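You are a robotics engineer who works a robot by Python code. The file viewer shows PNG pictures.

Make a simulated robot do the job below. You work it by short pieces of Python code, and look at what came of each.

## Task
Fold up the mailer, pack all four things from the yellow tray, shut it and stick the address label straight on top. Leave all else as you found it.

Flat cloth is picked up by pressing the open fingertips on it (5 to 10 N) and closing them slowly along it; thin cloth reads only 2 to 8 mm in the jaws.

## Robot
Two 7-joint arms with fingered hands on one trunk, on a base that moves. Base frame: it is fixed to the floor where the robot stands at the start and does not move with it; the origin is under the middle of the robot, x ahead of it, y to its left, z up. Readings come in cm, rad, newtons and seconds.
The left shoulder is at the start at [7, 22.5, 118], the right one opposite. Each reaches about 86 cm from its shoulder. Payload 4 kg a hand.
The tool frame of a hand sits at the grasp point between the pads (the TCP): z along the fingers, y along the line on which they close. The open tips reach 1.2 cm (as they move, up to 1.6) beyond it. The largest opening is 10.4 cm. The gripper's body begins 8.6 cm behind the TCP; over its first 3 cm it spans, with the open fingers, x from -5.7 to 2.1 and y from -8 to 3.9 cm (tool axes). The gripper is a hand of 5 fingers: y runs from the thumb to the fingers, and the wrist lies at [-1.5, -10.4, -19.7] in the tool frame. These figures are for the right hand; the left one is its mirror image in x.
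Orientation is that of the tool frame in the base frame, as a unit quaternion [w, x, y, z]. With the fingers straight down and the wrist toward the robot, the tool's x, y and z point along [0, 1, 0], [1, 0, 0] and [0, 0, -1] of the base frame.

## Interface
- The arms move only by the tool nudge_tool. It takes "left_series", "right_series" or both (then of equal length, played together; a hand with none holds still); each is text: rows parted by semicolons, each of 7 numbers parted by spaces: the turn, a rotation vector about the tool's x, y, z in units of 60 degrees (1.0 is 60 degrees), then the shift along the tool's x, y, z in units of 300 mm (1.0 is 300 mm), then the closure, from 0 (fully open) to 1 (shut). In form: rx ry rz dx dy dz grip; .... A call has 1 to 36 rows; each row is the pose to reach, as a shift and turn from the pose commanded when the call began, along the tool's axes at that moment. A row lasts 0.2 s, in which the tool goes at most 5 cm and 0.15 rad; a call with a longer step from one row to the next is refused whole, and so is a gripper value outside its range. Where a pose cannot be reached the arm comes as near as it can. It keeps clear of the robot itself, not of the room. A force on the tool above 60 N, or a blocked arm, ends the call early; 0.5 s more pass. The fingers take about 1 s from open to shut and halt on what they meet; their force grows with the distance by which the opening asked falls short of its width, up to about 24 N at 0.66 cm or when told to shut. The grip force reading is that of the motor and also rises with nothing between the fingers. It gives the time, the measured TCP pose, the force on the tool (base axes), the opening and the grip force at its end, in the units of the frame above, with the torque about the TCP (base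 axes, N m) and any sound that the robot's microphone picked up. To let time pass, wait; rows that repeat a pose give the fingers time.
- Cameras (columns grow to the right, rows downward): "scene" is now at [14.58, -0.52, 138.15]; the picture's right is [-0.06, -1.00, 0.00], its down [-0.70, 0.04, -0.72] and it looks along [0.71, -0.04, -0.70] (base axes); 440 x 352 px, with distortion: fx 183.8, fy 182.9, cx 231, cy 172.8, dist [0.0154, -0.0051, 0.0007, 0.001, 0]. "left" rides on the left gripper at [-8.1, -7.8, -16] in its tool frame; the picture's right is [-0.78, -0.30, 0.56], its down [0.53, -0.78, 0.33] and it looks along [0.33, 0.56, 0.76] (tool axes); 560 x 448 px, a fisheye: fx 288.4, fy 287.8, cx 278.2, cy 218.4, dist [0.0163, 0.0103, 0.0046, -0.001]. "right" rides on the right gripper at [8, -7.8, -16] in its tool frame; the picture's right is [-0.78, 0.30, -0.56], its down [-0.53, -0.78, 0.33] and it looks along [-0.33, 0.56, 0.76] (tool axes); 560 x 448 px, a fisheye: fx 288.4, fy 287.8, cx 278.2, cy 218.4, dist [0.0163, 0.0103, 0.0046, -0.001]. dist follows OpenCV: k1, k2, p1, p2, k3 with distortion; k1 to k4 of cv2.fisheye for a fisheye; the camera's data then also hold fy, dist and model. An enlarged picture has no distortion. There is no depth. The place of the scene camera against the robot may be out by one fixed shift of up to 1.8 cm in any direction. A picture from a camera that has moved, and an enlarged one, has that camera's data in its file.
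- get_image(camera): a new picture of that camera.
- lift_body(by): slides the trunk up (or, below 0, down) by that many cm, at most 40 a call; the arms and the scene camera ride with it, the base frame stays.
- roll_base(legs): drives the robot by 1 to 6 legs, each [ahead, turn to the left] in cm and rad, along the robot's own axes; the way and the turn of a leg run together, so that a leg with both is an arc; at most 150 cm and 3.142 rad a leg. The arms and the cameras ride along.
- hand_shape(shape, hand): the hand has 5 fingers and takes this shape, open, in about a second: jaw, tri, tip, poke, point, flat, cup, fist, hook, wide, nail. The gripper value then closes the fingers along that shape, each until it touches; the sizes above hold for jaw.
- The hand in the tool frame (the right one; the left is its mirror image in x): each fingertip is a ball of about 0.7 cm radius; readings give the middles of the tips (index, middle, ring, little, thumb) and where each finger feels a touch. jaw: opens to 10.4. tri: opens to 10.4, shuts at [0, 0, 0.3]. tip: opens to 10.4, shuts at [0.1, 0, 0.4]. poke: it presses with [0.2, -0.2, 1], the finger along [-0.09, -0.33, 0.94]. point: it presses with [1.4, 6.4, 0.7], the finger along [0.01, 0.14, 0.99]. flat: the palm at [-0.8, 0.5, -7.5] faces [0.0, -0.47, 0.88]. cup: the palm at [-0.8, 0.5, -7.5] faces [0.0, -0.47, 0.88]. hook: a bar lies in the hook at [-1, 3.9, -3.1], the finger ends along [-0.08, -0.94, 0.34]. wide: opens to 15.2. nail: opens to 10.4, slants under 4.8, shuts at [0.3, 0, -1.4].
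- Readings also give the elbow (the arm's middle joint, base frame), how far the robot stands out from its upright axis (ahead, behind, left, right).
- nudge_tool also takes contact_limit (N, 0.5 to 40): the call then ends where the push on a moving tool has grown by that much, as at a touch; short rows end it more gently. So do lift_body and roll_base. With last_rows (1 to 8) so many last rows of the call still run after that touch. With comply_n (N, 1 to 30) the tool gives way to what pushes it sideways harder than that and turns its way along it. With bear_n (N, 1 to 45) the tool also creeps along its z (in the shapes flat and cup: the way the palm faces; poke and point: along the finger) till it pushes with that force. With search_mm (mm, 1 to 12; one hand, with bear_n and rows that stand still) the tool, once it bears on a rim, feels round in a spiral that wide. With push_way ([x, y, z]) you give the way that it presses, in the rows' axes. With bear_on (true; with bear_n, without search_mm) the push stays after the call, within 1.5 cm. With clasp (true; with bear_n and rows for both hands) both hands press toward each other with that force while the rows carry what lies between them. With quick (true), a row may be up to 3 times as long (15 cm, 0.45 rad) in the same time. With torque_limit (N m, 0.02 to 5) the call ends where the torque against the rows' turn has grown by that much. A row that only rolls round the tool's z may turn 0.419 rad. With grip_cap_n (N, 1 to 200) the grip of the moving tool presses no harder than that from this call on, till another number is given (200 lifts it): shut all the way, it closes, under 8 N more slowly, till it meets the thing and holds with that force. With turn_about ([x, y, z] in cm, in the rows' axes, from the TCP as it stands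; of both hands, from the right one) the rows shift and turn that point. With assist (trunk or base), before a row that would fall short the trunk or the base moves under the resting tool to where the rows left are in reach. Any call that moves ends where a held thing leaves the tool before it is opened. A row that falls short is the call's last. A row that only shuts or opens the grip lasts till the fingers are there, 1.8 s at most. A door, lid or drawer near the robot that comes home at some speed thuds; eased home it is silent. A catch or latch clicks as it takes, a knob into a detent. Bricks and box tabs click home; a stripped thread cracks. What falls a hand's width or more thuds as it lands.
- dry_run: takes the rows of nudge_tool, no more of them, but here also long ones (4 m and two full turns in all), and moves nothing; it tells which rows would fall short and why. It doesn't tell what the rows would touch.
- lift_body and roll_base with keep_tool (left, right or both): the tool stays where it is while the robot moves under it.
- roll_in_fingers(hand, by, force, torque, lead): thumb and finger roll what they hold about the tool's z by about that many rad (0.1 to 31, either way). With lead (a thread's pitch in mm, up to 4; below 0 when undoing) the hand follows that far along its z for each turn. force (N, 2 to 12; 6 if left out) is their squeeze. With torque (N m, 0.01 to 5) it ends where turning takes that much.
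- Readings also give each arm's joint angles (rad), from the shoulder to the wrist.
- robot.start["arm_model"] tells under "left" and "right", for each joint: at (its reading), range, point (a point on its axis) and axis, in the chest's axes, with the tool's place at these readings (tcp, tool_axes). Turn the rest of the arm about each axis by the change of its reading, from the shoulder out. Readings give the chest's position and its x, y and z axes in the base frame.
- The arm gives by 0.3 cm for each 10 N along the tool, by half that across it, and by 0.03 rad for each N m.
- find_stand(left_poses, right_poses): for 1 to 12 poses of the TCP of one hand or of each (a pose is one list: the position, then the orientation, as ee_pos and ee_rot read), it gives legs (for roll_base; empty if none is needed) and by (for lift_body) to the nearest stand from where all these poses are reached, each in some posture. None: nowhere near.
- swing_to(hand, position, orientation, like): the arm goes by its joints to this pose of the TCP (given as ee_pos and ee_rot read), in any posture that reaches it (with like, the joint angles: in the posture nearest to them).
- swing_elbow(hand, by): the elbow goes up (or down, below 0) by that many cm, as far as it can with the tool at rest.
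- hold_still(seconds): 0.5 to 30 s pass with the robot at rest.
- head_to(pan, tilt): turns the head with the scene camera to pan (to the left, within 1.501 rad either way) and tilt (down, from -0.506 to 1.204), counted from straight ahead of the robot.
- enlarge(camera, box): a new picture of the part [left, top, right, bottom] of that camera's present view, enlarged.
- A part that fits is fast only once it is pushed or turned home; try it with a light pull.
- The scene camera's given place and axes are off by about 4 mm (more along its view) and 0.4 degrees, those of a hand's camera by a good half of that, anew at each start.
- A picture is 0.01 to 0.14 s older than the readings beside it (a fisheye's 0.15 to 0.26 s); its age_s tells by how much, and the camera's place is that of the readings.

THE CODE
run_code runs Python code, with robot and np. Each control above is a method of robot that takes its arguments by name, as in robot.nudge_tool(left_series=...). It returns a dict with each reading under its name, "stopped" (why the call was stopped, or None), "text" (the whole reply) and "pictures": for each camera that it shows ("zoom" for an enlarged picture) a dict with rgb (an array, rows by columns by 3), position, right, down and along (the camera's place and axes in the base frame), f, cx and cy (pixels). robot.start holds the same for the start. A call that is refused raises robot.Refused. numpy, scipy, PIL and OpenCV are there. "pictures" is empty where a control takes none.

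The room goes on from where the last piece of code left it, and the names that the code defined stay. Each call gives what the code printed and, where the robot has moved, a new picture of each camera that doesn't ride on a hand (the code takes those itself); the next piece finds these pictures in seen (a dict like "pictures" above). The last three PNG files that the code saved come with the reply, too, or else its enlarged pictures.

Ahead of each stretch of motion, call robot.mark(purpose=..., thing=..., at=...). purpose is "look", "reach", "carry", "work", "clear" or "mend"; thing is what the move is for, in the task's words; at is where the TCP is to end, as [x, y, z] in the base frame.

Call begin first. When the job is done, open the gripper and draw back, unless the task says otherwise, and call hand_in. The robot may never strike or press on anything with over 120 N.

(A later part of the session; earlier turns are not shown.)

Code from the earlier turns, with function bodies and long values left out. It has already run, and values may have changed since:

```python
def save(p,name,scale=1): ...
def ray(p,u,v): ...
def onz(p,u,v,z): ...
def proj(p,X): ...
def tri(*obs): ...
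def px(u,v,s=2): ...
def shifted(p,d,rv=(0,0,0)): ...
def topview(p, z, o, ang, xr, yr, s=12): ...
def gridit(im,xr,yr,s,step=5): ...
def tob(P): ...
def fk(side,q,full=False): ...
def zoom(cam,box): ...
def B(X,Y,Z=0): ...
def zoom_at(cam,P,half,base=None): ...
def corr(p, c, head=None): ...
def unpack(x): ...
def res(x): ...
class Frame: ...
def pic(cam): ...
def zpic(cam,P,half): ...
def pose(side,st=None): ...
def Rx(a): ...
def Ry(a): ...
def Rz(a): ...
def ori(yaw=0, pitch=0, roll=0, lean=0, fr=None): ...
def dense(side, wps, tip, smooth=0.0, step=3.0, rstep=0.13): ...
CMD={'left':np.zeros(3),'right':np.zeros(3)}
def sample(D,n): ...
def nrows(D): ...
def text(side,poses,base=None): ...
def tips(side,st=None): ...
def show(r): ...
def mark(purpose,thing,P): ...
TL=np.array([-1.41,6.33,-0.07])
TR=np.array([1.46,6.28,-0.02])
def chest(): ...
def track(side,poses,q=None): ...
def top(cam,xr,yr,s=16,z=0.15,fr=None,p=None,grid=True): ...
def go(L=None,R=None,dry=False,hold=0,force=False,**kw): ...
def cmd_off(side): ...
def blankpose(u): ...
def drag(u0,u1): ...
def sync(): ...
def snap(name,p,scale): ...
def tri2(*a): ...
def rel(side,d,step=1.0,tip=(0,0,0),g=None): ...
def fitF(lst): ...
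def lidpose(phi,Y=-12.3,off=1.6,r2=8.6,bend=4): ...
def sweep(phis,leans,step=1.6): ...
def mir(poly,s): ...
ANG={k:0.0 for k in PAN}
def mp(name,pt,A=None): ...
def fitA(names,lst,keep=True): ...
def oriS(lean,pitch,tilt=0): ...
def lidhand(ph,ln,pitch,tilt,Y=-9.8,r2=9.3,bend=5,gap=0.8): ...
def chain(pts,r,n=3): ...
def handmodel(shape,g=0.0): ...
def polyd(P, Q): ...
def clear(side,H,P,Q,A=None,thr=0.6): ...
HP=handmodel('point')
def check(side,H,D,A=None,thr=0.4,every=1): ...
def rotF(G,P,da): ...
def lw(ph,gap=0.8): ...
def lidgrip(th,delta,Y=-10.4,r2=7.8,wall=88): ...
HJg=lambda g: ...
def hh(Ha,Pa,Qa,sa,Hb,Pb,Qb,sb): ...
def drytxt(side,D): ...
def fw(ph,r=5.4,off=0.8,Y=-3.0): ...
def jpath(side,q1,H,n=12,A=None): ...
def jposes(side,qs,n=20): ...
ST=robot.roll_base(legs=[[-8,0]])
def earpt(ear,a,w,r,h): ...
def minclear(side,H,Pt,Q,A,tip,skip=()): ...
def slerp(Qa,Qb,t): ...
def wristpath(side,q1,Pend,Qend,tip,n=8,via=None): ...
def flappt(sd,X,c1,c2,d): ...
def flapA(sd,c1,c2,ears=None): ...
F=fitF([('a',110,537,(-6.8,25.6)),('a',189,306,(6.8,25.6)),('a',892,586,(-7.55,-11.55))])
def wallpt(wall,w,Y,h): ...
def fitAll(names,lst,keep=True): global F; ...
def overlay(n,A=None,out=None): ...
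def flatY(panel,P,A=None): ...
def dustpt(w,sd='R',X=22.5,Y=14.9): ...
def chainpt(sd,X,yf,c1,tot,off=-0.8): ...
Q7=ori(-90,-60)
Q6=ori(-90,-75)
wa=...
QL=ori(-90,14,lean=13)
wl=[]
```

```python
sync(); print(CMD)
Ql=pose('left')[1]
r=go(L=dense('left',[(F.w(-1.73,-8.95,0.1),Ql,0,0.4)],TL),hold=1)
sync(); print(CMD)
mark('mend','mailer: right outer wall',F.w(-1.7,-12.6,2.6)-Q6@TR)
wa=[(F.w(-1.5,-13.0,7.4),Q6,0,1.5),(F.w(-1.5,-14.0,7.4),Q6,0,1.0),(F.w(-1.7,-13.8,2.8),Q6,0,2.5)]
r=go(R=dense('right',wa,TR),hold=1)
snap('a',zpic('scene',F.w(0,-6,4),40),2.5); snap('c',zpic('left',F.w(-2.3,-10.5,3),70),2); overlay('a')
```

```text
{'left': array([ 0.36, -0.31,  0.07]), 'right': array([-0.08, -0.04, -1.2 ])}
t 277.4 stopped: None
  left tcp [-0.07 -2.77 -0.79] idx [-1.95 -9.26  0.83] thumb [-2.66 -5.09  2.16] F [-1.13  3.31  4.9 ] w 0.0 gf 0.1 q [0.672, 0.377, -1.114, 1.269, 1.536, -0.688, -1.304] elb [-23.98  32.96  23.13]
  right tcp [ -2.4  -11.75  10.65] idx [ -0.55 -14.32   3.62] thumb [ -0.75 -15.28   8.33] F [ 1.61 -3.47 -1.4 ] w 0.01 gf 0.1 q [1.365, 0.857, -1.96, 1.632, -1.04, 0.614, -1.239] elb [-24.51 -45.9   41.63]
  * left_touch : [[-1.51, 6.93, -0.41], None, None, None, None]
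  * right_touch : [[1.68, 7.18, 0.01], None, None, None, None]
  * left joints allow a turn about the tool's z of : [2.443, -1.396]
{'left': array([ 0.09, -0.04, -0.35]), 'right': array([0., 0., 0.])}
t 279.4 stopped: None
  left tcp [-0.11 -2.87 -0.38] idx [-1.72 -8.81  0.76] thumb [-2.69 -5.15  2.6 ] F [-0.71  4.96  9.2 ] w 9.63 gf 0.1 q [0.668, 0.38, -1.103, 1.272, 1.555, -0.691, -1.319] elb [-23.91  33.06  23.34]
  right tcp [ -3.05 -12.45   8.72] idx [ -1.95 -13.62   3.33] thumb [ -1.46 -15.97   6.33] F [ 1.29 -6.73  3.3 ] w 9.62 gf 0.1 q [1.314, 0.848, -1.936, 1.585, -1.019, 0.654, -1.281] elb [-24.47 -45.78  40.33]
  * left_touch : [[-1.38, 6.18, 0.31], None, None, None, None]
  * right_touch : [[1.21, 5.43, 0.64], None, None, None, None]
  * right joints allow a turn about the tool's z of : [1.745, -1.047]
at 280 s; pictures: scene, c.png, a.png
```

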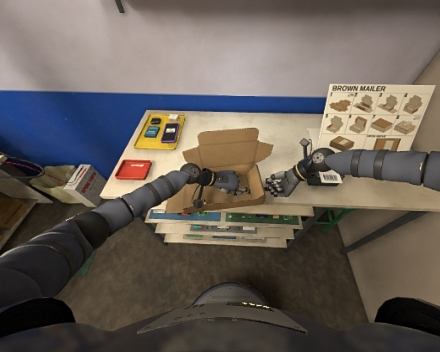

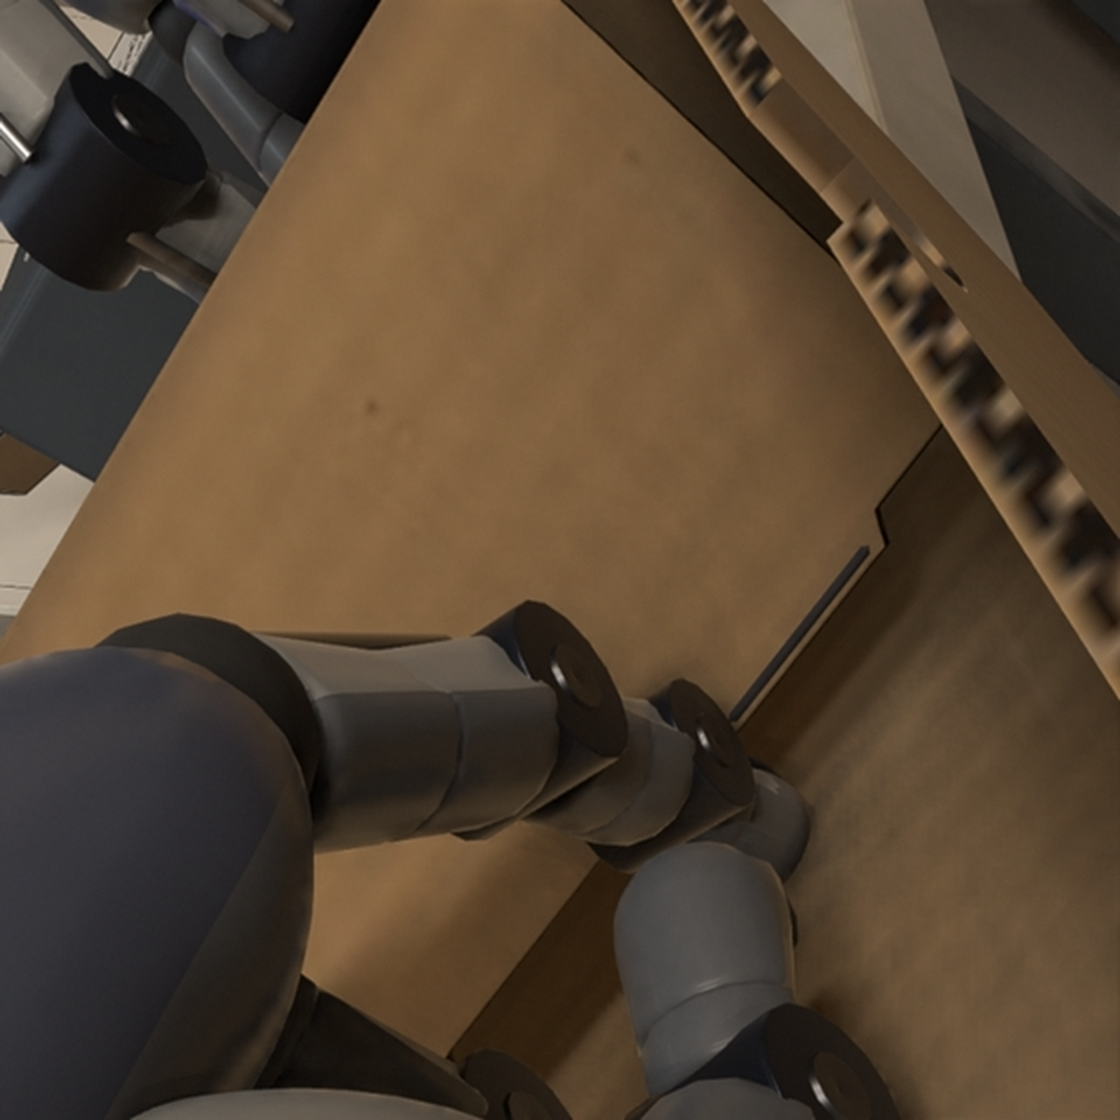

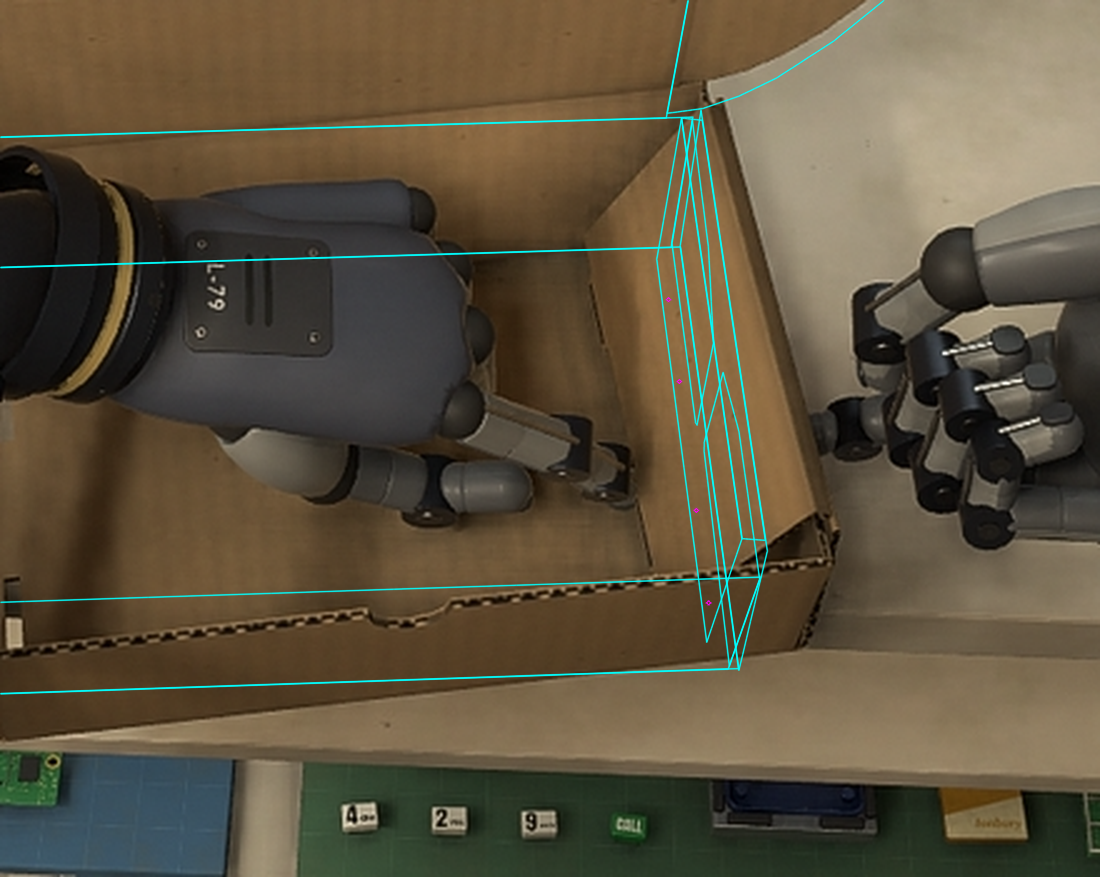

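```python
snap('a',zpic('scene',F.w(0,2,5),70),2.5); snap('c',pic('left'),2); snap('b',pic('right'),2)
```

```text
at 280 s; pictures: a.png, c.png, b.png
```

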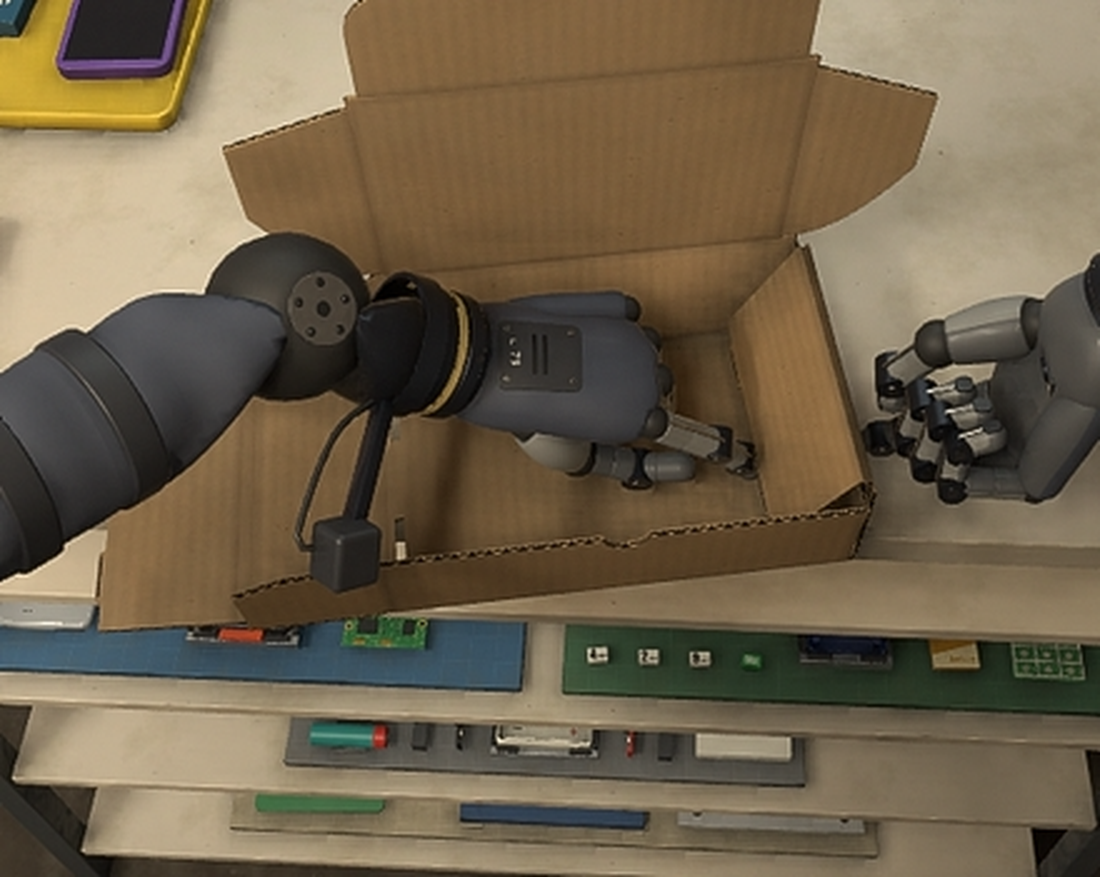

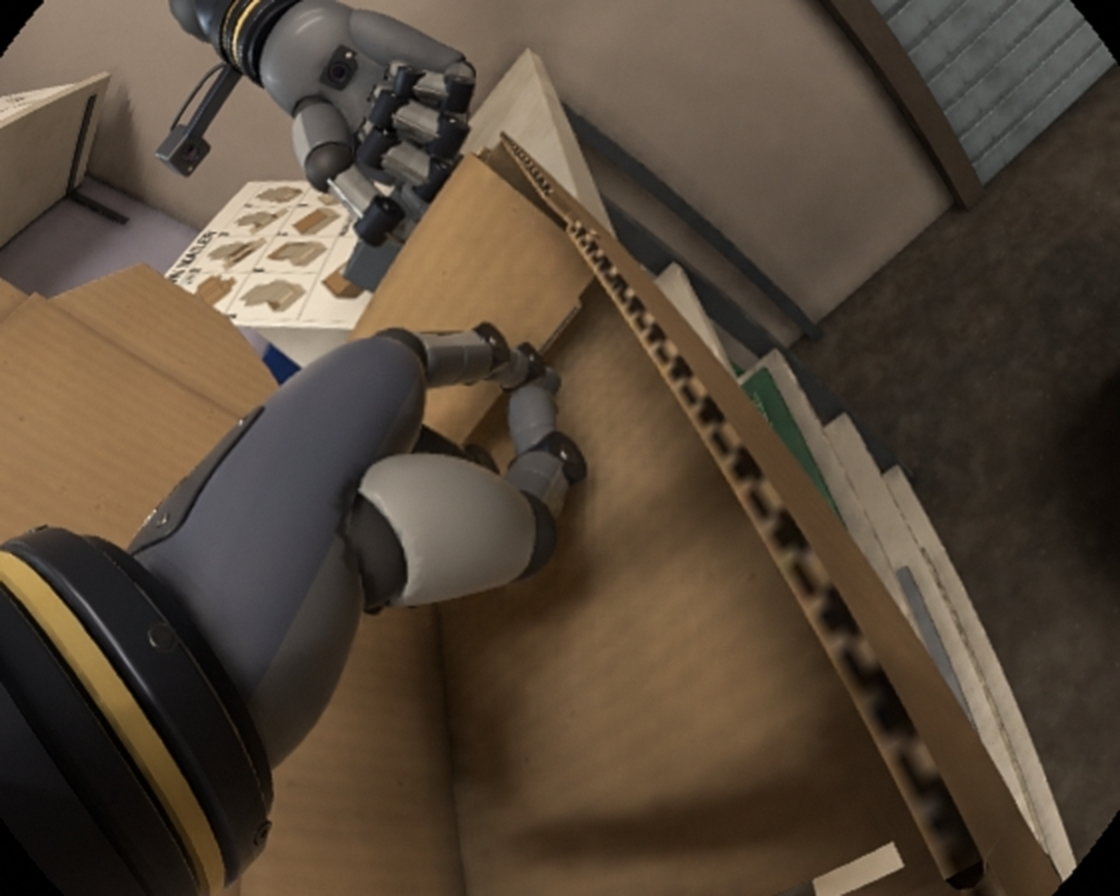

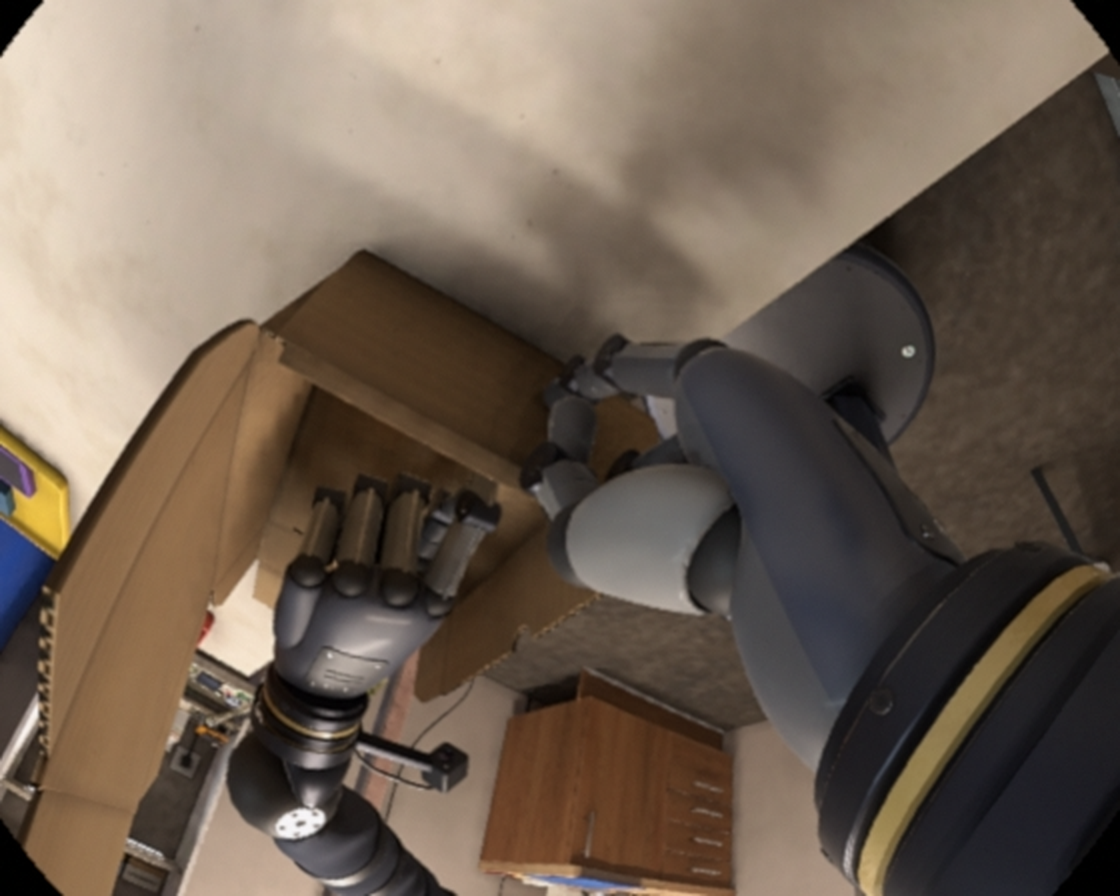

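```python
ANG.update(stripR=65,inR=85)
fitAll(['front','back','lid','outR','stripR','inR'],[('a',99,629,'inL',(-6.8,25.6)),('a',233,598,'earFL',(-12.5,18.2)),('a',853,557,'outR',(-7.55,-11.55)),('a',873,493,'outR',(-7.55,-18.35)),('a',222,148,'dustL',(25.8,16.3)),('a',938,94,'dustR',(25.8,-16.3)),('a',343,98,'lid',(28.75,10.45)),('a',821,57,'lid',(28.75,-10.45)),('a',399,518,'floor',(-2.3,10.93)),('a',731,318,'inR',(6.8,-25.6)),('a',858,484,'inR',(-7.2,-19)),('a',866,508,'front',(-14.25,-11.25)),('a',806,244,'outR',(7.55,-18.35)),
('c',469,156,'inR',(-7.2,-19)),('c',503,134,'front',(-14.25,-11.25)),('c',581,306,'inR',(-5.1,-25.9)),('c',897,854,'floor',(-5.4,10.93)),('b',363,251,'outR',(7.55,-11.55)),('b',272,333,'outR',(7.55,-18.35))])
print(tips('left')[0],tips('right')[0],[mp(k,p).round(2) for k,p in(('outR',(0,-18.35)),('inR',(0,-19)),('inR',(0,-25.6)))])
sync(); print(CMD, F.b(pose('right')[0]+CMD['right']+pose('right')[1]@TR),F.b(pose('left')[0]+CMD['left']+pose('left')[1]@TL)); print(ST['left_fingertips'][0],ST['right_fingertips'][0])
overlay('a')
```

```text
shift [-0.45 -1.33  5.29] T [ 4.23 -1.64  0.  ] 9.69 {'front': 82.0, 'back': 89.4, 'lid': 5.1, 'outR': 89.7, 'stripR': 63.6, 'inR': 88.3} res [ 1.  4. -0. -2. -1.  2.  0. -3.  1.  7. -2. -5.  3.  1. -0. -1.  0. -0. -1.  6.  2. -2.  4.  1. -2. -1.  1. -5. -5. -4. -0.  2. -3.  5. -2. -3.  6.
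  2.]
[-1.96 -7.34  0.76] [ -2.63 -12.1    3.33] [array([  0.  , -11.59,   6.93]), array([  0.  , -11.01,   7.22]), array([ 0.  , -7.87,  1.42])]
{'left': array([ 0.09, -0.01, -0.73]), 'right': array([-0.09,  0.26, -0.03])} [ -2.35 -12.38   2.63] [-2.04 -7.52  0.28]
[-1.32, 6.12, 0.15] [1.13, 5.5, 0.31]
at 280 s; pictures: scene, a.png
```

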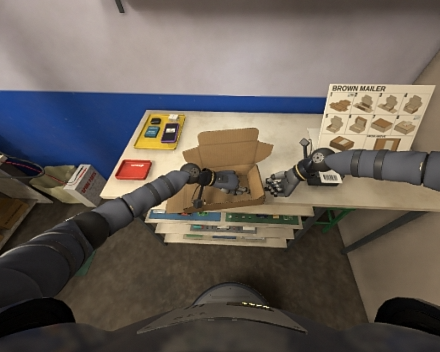

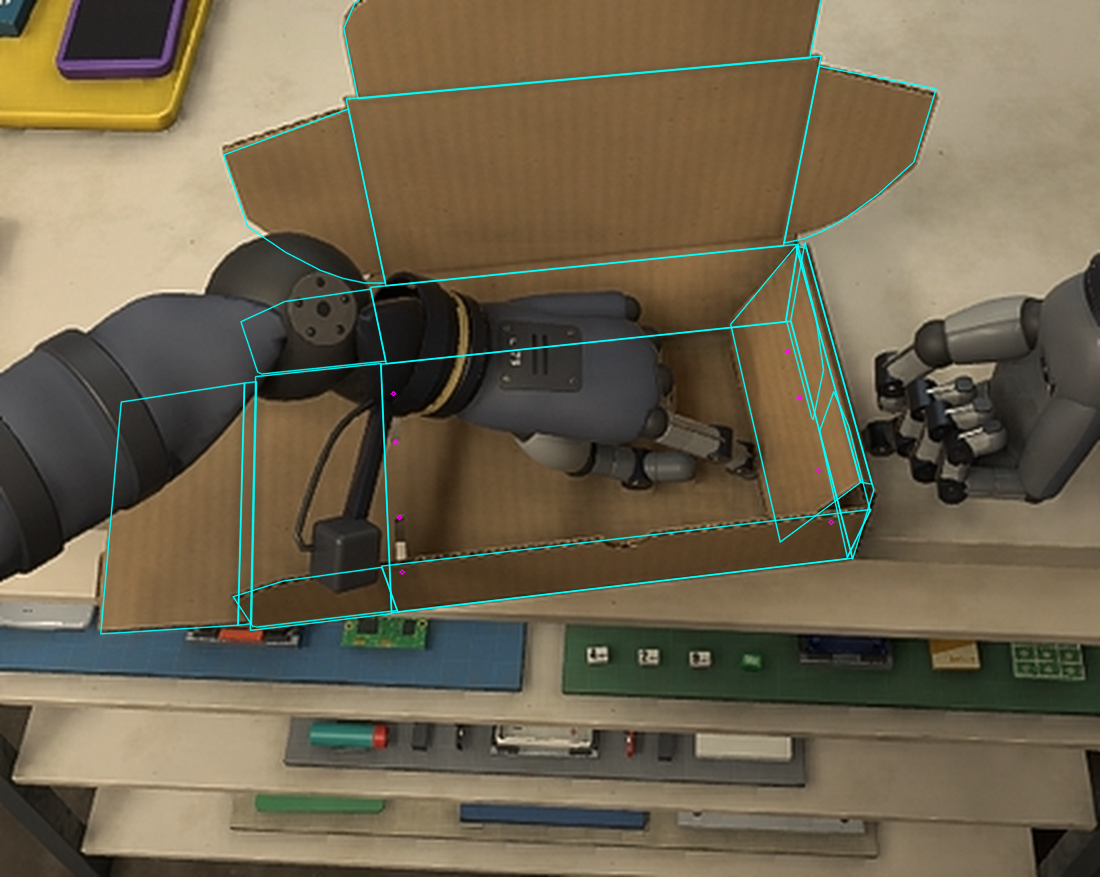

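```python
Ql=pose('left')[1]
mark('work','mailer: right inner wall',F.w(-2.0,-10.1,1.4)-Ql@TL)
r=go(L=dense('left',[(F.w(-2.0,-7.7,1.15),Ql,0,0.6),(F.w(-2.05,-9.0,1.45),Ql,0,0.6)],TL),hold=1)
sync(); print(CMD)
r=go(L=rel('left',[-0.1,-2.2,0.15],0.3),R=rel('right',[0.05,1.2,0],0.3),contact_limit=17)
snap('a',zpic('scene',F.w(0,2,5),70),2.5); snap('c',zpic('left',F.w(-2.3,-10.5,2),60),2); overlay('a')
```

```text
t 281.6 stopped: None
  left tcp [ 0.24 -2.74  0.06] idx [-1.92 -8.08  0.96] thumb [-2.55 -4.83  2.99] F [-0.06  7.21  2.4 ] w 9.63 gf 0.1 q [0.691, 0.36, -1.126, 1.281, 1.494, -0.689, -1.241] elb [-19.8   35.65  23.6 ]
  right tcp [ -3.55 -10.75   8.73] idx [ -2.4  -12.66   2.46] thumb [ -2.28 -14.39   6.33] F [-0.06 -6.72 -0.3 ] w 0.01 gf 0.0 q [1.307, 0.846, -1.934, 1.581, -1.014, 0.656, -1.286] elb [-28.26 -42.33  40.6 ]
  * left_touch : [[-1.49, 6.04, 0.23], None, None, None, None]
  * right_touch : [[1.36, 6.39, 0.45], None, None, None, None]
  * left joints allow a turn about the tool's z of : [2.443, -1.396]
{'left': array([ 0.18, -0.27, -0.04]), 'right': array([-0.23,  0.23,  0.11])}
t 284.0 stopped: stopped in row 9 (left hand): the force on the tool changed by as much as was asked; the commanded pose now lies on the row's line, as far along as the tool got
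  left tcp [ 0.57 -3.24 -0.16] idx [-1.72 -9.55  1.18] thumb [-2.22 -5.34  2.77] F [ 1.7  15.37 -1.5 ] w 0.0 gf 0.0 q [0.7, 0.337, -1.124, 1.253, 1.492, -0.703, -1.246] elb [-19.68  34.59  23.58]
  right tcp [ -3.39 -11.72   8.54] idx [ -2.5  -13.69   3.06] thumb [ -2.23 -15.55   6.4 ] F [ -1.4  -15.18   1.7 ] w 9.61 gf 0.0 q [1.365, 0.845, -1.99, 1.607, -1.098, 0.641, -1.175] elb [-27.95 -42.45  41.5 ]
  * left_touch : [[-1.22, 7.0, -0.16], None, None, None, None]
  * right_touch : [[1.04, 5.81, 0.51], None, None, None, None]
  * left joints allow a turn about the tool's z of : [2.443, -1.396]
  * right joints allow a turn about the tool's z of : [1.745, -3.316]
  * stopped in row 9 (left hand) : the force on the tool changed by as much as was asked; the commanded pose now lies on the row's line, as far along as the tool got
at 284 s; pictures: scene, c.png, a.png
```

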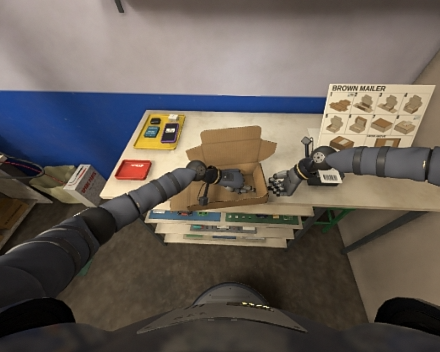

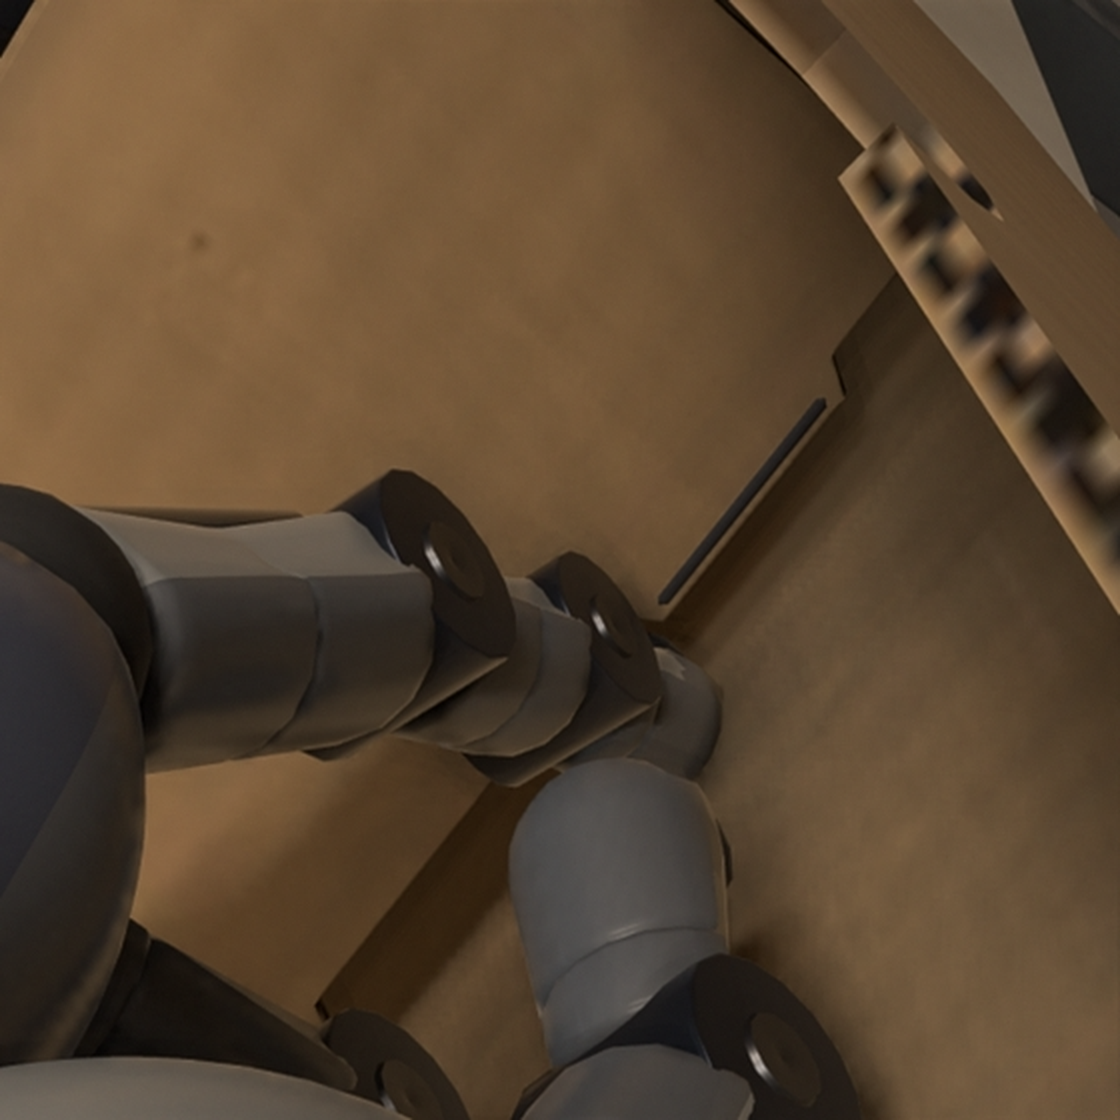

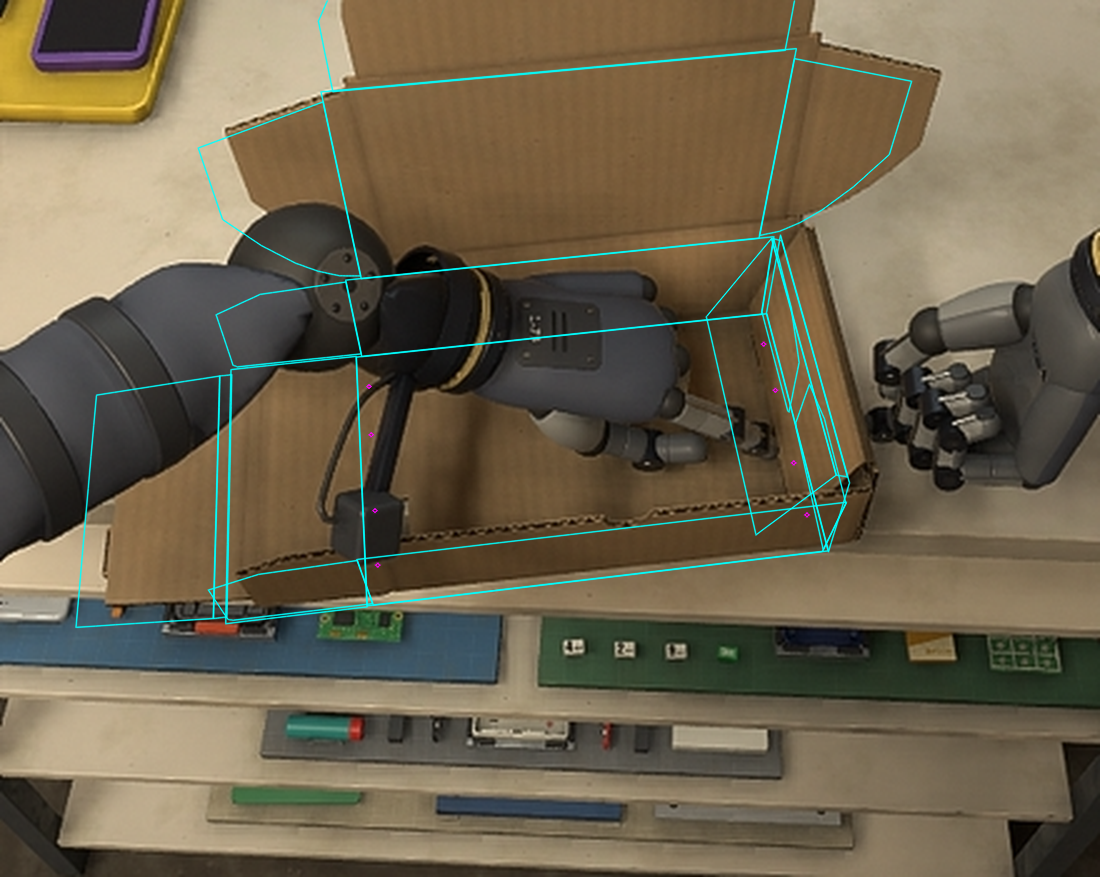

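```python
ANG.update(stripR=65,inR=92)
fitAll(['front','back','lid','outR','inR'],[('a',108,604,'inL',(-6.8,25.6)),('a',237,574,'earFL',(-12.5,18.2)),('a',859,538,'outR',(-7.55,-11.55)),('a',877,473,'outR',(-7.55,-18.35)),('a',225,132,'dustL',(25.8,16.3)),('a',941,72,'dustR',(25.8,-16.3)),('a',343,79,'lid',(28.75,10.45)),('a',822,35,'lid',(28.75,-10.45)),('a',862,464,'inR',(-7.2,-19)),('a',808,226,'outR',(7.55,-18.35)),('c',842,395,'inR',(-5.1,-25.9)),('c',668,613,'inR',(-2.55,-25.9)),('c',322,1015,'inR',(2.55,-25.9))])
print(tips('left')[0],tips('right')[0],[mp(k,p).round(2) for k,p in(('outR',(0,-18.35)),('inR',(0,-19)),('inR',(0,-25.6)))])
sync(); print(CMD, F.b(pose('right')[0]+CMD['right']+pose('right')[1]@TR),F.b(pose('left')[0]+CMD['left']+pose('left')[1]@TL)); print(ST['left_fingertips'][0],ST['right_fingertips'][0])
Q=ori(-93,-18,lean=13); print(clear('left',HP,F.w(tips('left')[0])-Q@TL,Q,ANG,1.5)); print(drytxt('left',dense('left',[(F.w(tips('left')[0]),Q,0,0.5)],TL))[0])
```

```text
shift [ 0.21 -1.35 -0.86] T [ 4.67 -2.94  0.  ] 8.83 {'front': 83.5, 'back': 90.3, 'lid': 2.1, 'outR': 81.0, 'inR': 94.0} res [-5.  8. -2. -0. -7. 10. 19.  5.  6. -0. -1.  1. 11. -4.  4.  2. 22.  5. 18.  5.  1.  1. -7. 11. 21.  7.]
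[-1.82 -8.23  1.18] [ -2.53 -12.38   3.06] [array([  0.  , -12.62,   6.85]), array([  0.  , -12.08,   7.21]), array([ 0.  , -8.78,  1.49])]
{'left': array([-0.01, -0.79,  0.19]), 'right': array([-0.35,  0.84, -0.09])} [ -2.25 -11.74   2.52] [-2.18 -8.57  1.26]
[-1.3, 6.72, -0.06] [1.15, 5.78, 0.06]
[('idx', 'floor', 0.2), ('idx', 'inR', -0.3), ('idx', 'table', 0.4)]
every row is in reach
at 284 s; pictures: scene
```

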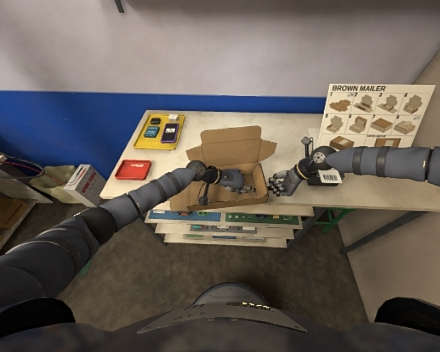

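```python
Qv=ori(-93,-20,lean=13); Qr=pose('right')[1]
mark('mend','mailer: right inner wall',F.w(-1.9,-8.3,1.2)-Qv@TL)
r=go(L=dense('left',[(F.w(-1.9,-8.2,1.2),slerp(pose('left')[1],Qv,.2),0,0.3),(F.w(-1.9,-8.35,1.25),Qv,0,0.3)],TL),R=dense('right',[(F.w(-2.4,-12.3,2.8),Qr,0,0.3),(F.w(-2.4,-12.3,2.8),Qr,0,0.3)],TR),hold=2)
print(ST['left_fingertips'][0],ST['right_fingertips'][0])
snap('a',zpic('scene',F.w(0,2,5),70),2.5); snap('c',zpic('left',F.w(-2.3,-9.5,2),60),2); overlay('a')
```

```text
t 286.4 stopped: None
  left tcp [-0.43 -2.38  3.68] idx [-1.61 -8.5   1.32] thumb [-2.75 -6.16  4.72] F [-0.42  5.8   2.8 ] w 9.61 gf 0.1 q [0.941, 0.155, -1.349, 1.351, 0.834, -1.18, -0.38] elb [-15.01  29.58  27.92]
  right tcp [ -3.59 -10.35   8.74] idx [ -2.26 -12.42   2.74] thumb [ -2.34 -14.11   6.52] F [ 1.48 -6.12 -1.8 ] w 0.0 gf 0.0 q [1.351, 0.857, -1.972, 1.607, -1.079, 0.648, -1.206] elb [-27.98 -41.18  41.37]
  * left_mean force : [-2.83, 5.99, 1.92]
  * left_touch : [[-1.32, 7.1, -0.2], None, None, None, None]
  * right_mean force : [2.9, -6.33, -2.27]
  * right_touch : [[1.44, 6.09, 0.47], None, None, None, None]
  * left joints allow a turn about the tool's z of : [1.047, -1.745]
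  * right joints allow a turn about the tool's z of : [1.92, -3.316]
[-1.39, 6.51, -0.19] [1.57, 6.29, 0.02]
at 286 s; pictures: scene, c.png, a.png
```

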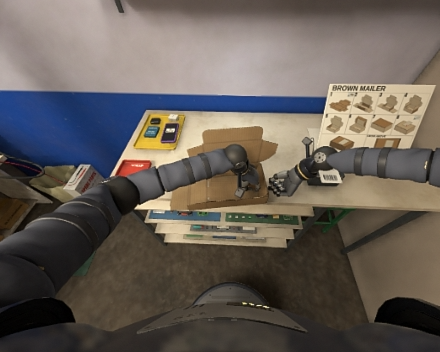

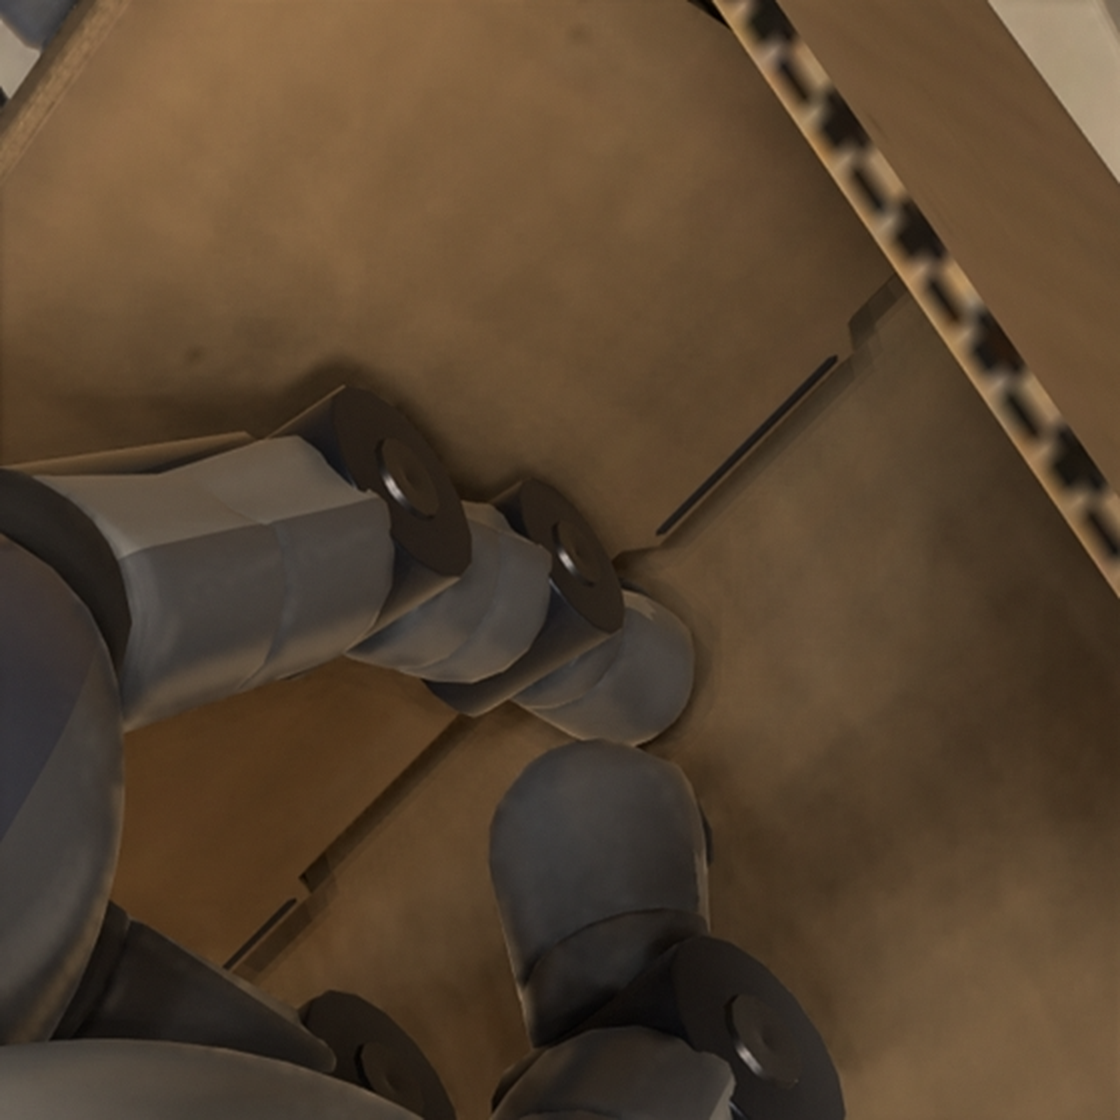

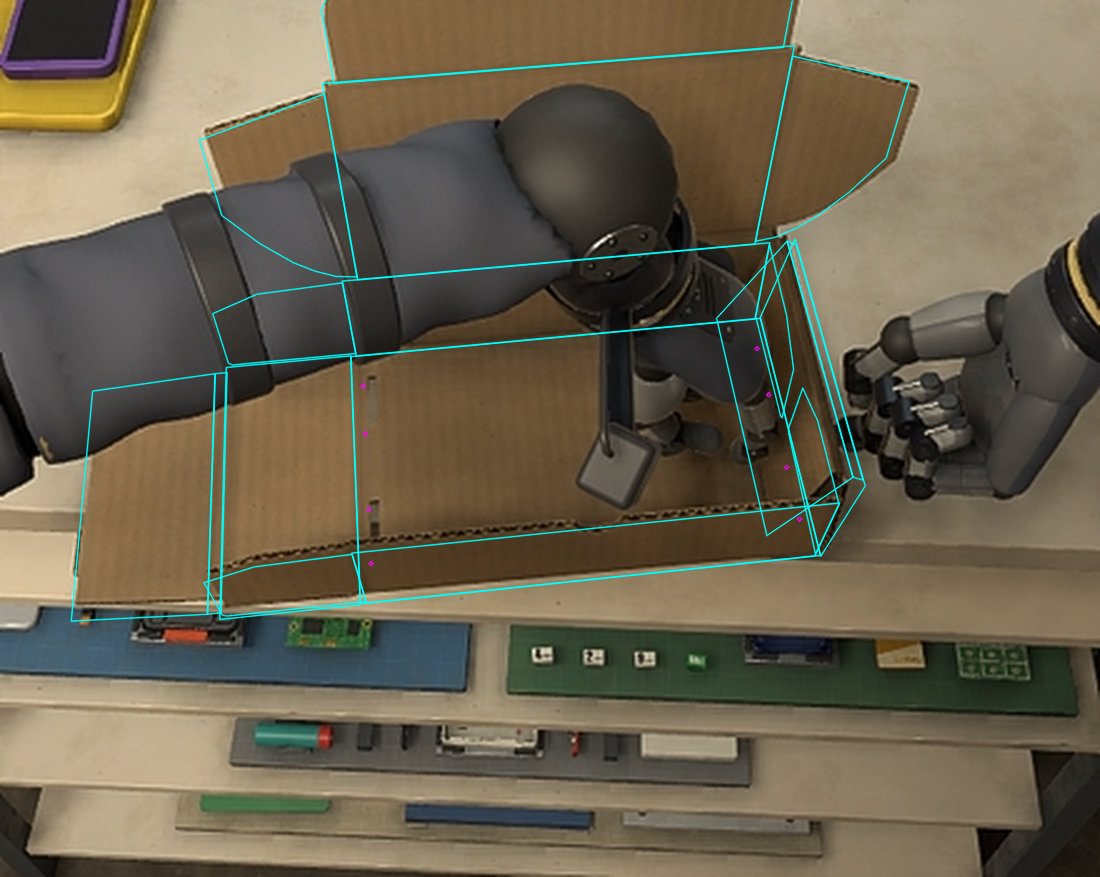

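```python
sync(); print(CMD); Pc=F.b(pose('left')[0]+CMD['left']+pose('left')[1]@TL); print(Pc)
Qv=ori(-93,-36,lean=13); print(clear('left',HP,F.w(Pc)-Qv@TL,Qv,ANG,1.0),hh(HP,F.w(Pc)-Qv@TL,Qv,'left',HP,*pose('right'),'right'))
r=go(L=dense('left',[(F.w(Pc+[0,0.25,0]),Qv,0,0.3)],TL,rstep=0.08),hold=2)
print(ST['left_fingertips'][0],ST['right_fingertips'][0])
snap('a',zpic('scene',F.w(0,2,5),70),2.5); snap('c',zpic('left',F.w(-2.3,-9.5,2),60),2)
```

```text
{'left': array([-0.18, -0.19,  0.02]), 'right': array([-0.16,  0.23,  0.1 ])}
[-1.85 -8.39  1.29]
[('idx', 'floor', 0.3), ('idx', 'earFR', 0.4), ('idx', 'inR', -0.6), ('idx', 'table', 0.5)] (1.3, 'mid', 'thumb')
t 288.2 stopped: None
  left tcp [-0.9  -2.88  5.29] idx [-1.62 -7.93  1.33] thumb [-2.98 -6.93  5.22] F [0.21 3.92 3.  ] w 0.0 gf 0.0 q [1.042, -0.026, -1.456, 1.185, 0.812, -1.41, -0.281] elb [-14.4   23.06  30.89]
  right tcp [ -3.62 -10.39   8.56] idx [ -2.47 -12.43   2.7 ] thumb [ -2.37 -14.14   6.33] F [ 0.34 -4.68 -1.9 ] w 9.6 gf 0.0 q [1.347, 0.855, -1.97, 1.606, -1.075, 0.648, -1.211] elb [-27.98 -41.18  41.37]
  * left_mean force : [-1.6, 5.49, 3.58]
  * left_touch : [[-1.27, 6.12, -4.31], None, None, None, None]
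  * right_mean force : [1.95, -4.45, -1.69]
  * right_touch : [[1.3, 5.96, 0.4], None, None, None, None]
  * left joints allow a turn about the tool's z of : [0.698, -1.571]
[-1.36, 6.31, -0.01] [1.39, 6.16, -0.02]
at 288 s; pictures: scene, a.png, c.png
```

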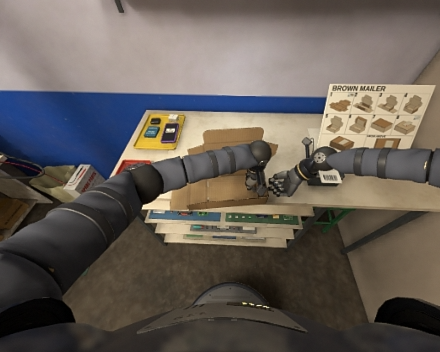

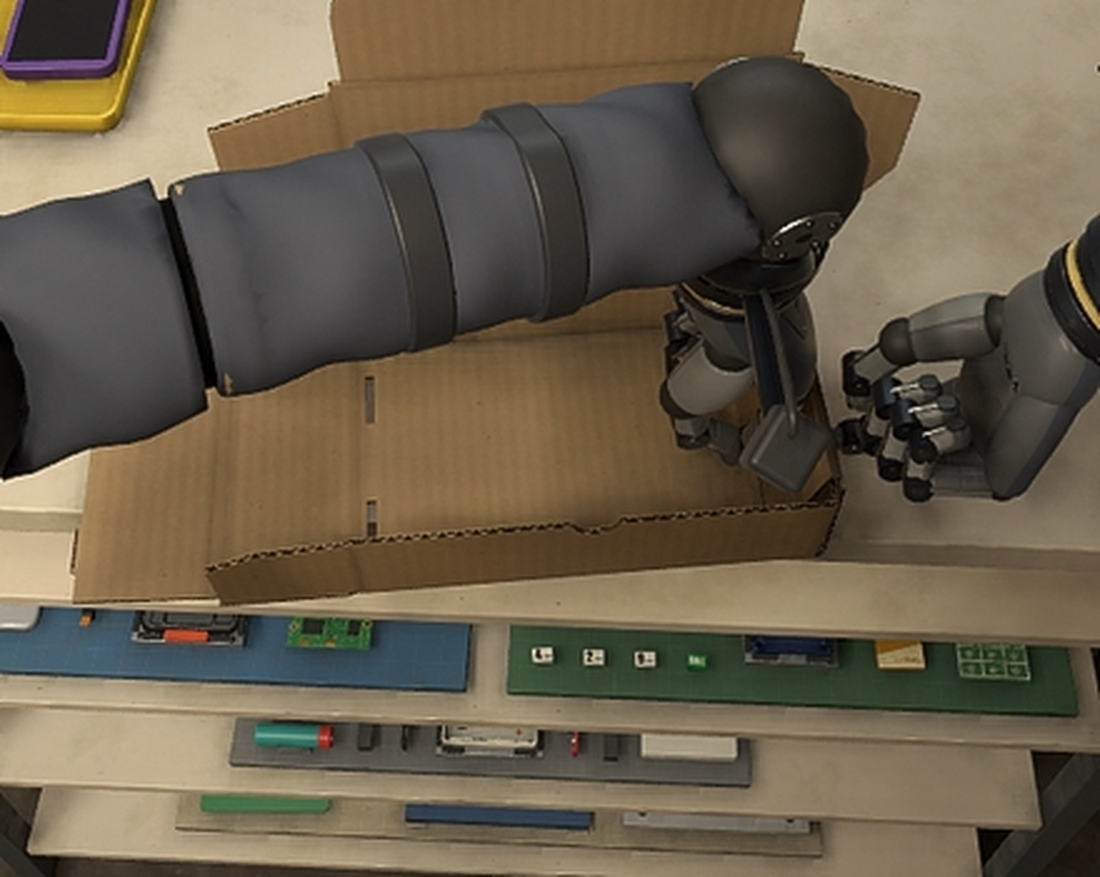

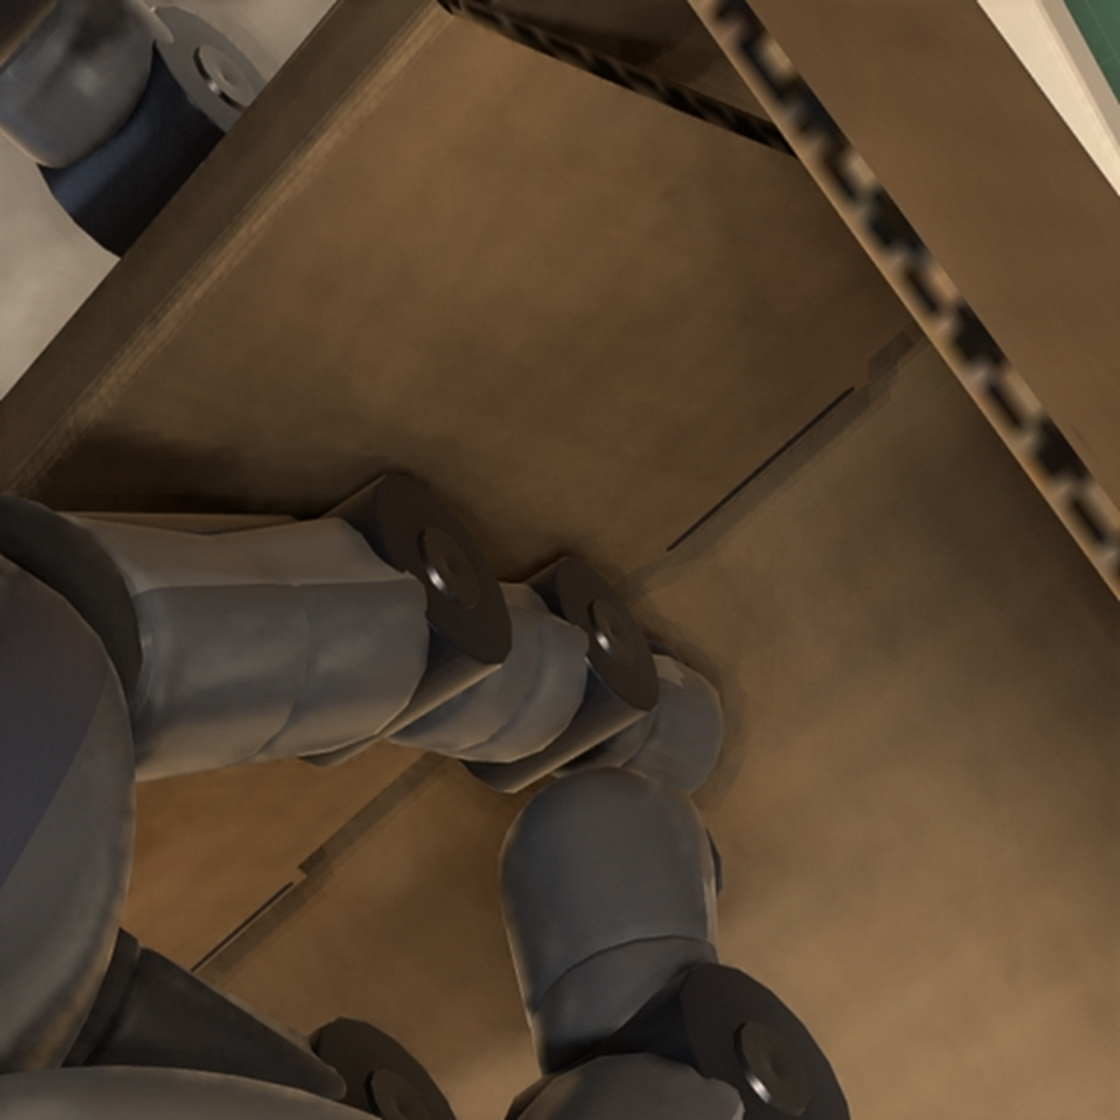

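```python
sync(); print(CMD)
wl=[(F.w(-1.85,-8.25,2.1),ori(-93,-31,lean=13),0,0.5),(F.w(-1.85,-8.8,2.6),ori(-93,-14,lean=13),0,0.5),(F.w(-1.85,-9.5,2.5),ori(-93,8,lean=13),0,0.5)]
mark('work','mailer: right inner wall',F.w(-1.85,-10.1,2.5)-wl[-1][1]@TL)
r=go(L=dense('left',wl,TL,rstep=0.1),R=dense('right',[(F.w(-2.3,-12.25,2.35),pose('right')[1],0,0.3)],TR),hold=2)
print(ST['left_fingertips'][0],ST['right_fingertips'][0])
snap('a',zpic('scene',F.w(0,2,5),70),2.5); snap('c',zpic('left',F.w(-2.3,-9.5,2),60),2); overlay('a')
```

```text
{'left': array([-0.08, -0.22, -0.09]), 'right': array([-0.16,  0.27,  0.26])}
t 291.1 stopped: None
  left tcp [ 0.11 -3.16  1.96] idx [-1.69 -9.4   2.29] thumb [-2.51 -5.8   4.58] F [ 0.67  3.73 -1.4 ] w 0.0 gf 0.0 q [0.796, 0.326, -1.239, 1.347, 1.23, -0.719, -0.85] elb [-18.18  35.55  25.3 ]
  right tcp [ -3.44 -10.21   8.48] idx [ -2.25 -12.28   2.45] thumb [ -2.18 -13.95   6.24] F [-0.33 -3.43  1.7 ] w 9.6 gf 0.0 q [1.333, 0.848, -1.962, 1.592, -1.068, 0.648, -1.225] elb [-27.88 -41.36  40.9 ]
  * left_mean force : [-1.17, 3.32, -0.82]
  * left_touch : [[-1.11, 7.04, 0.52], None, None, None, None]
  * right_mean force : [0.73, -3.09, 1.61]
  * right_touch : [[1.32, 6.06, 0.37], None, None, None, None]
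  * left joints allow a turn about the tool's z of : [2.443, -1.571]
  * right joints allow a turn about the tool's z of : [1.745, -3.316]
[-1.36, 6.36, 0.1] [1.42, 6.33, -0.02]
at 291 s; pictures: scene, c.png, a.png
```

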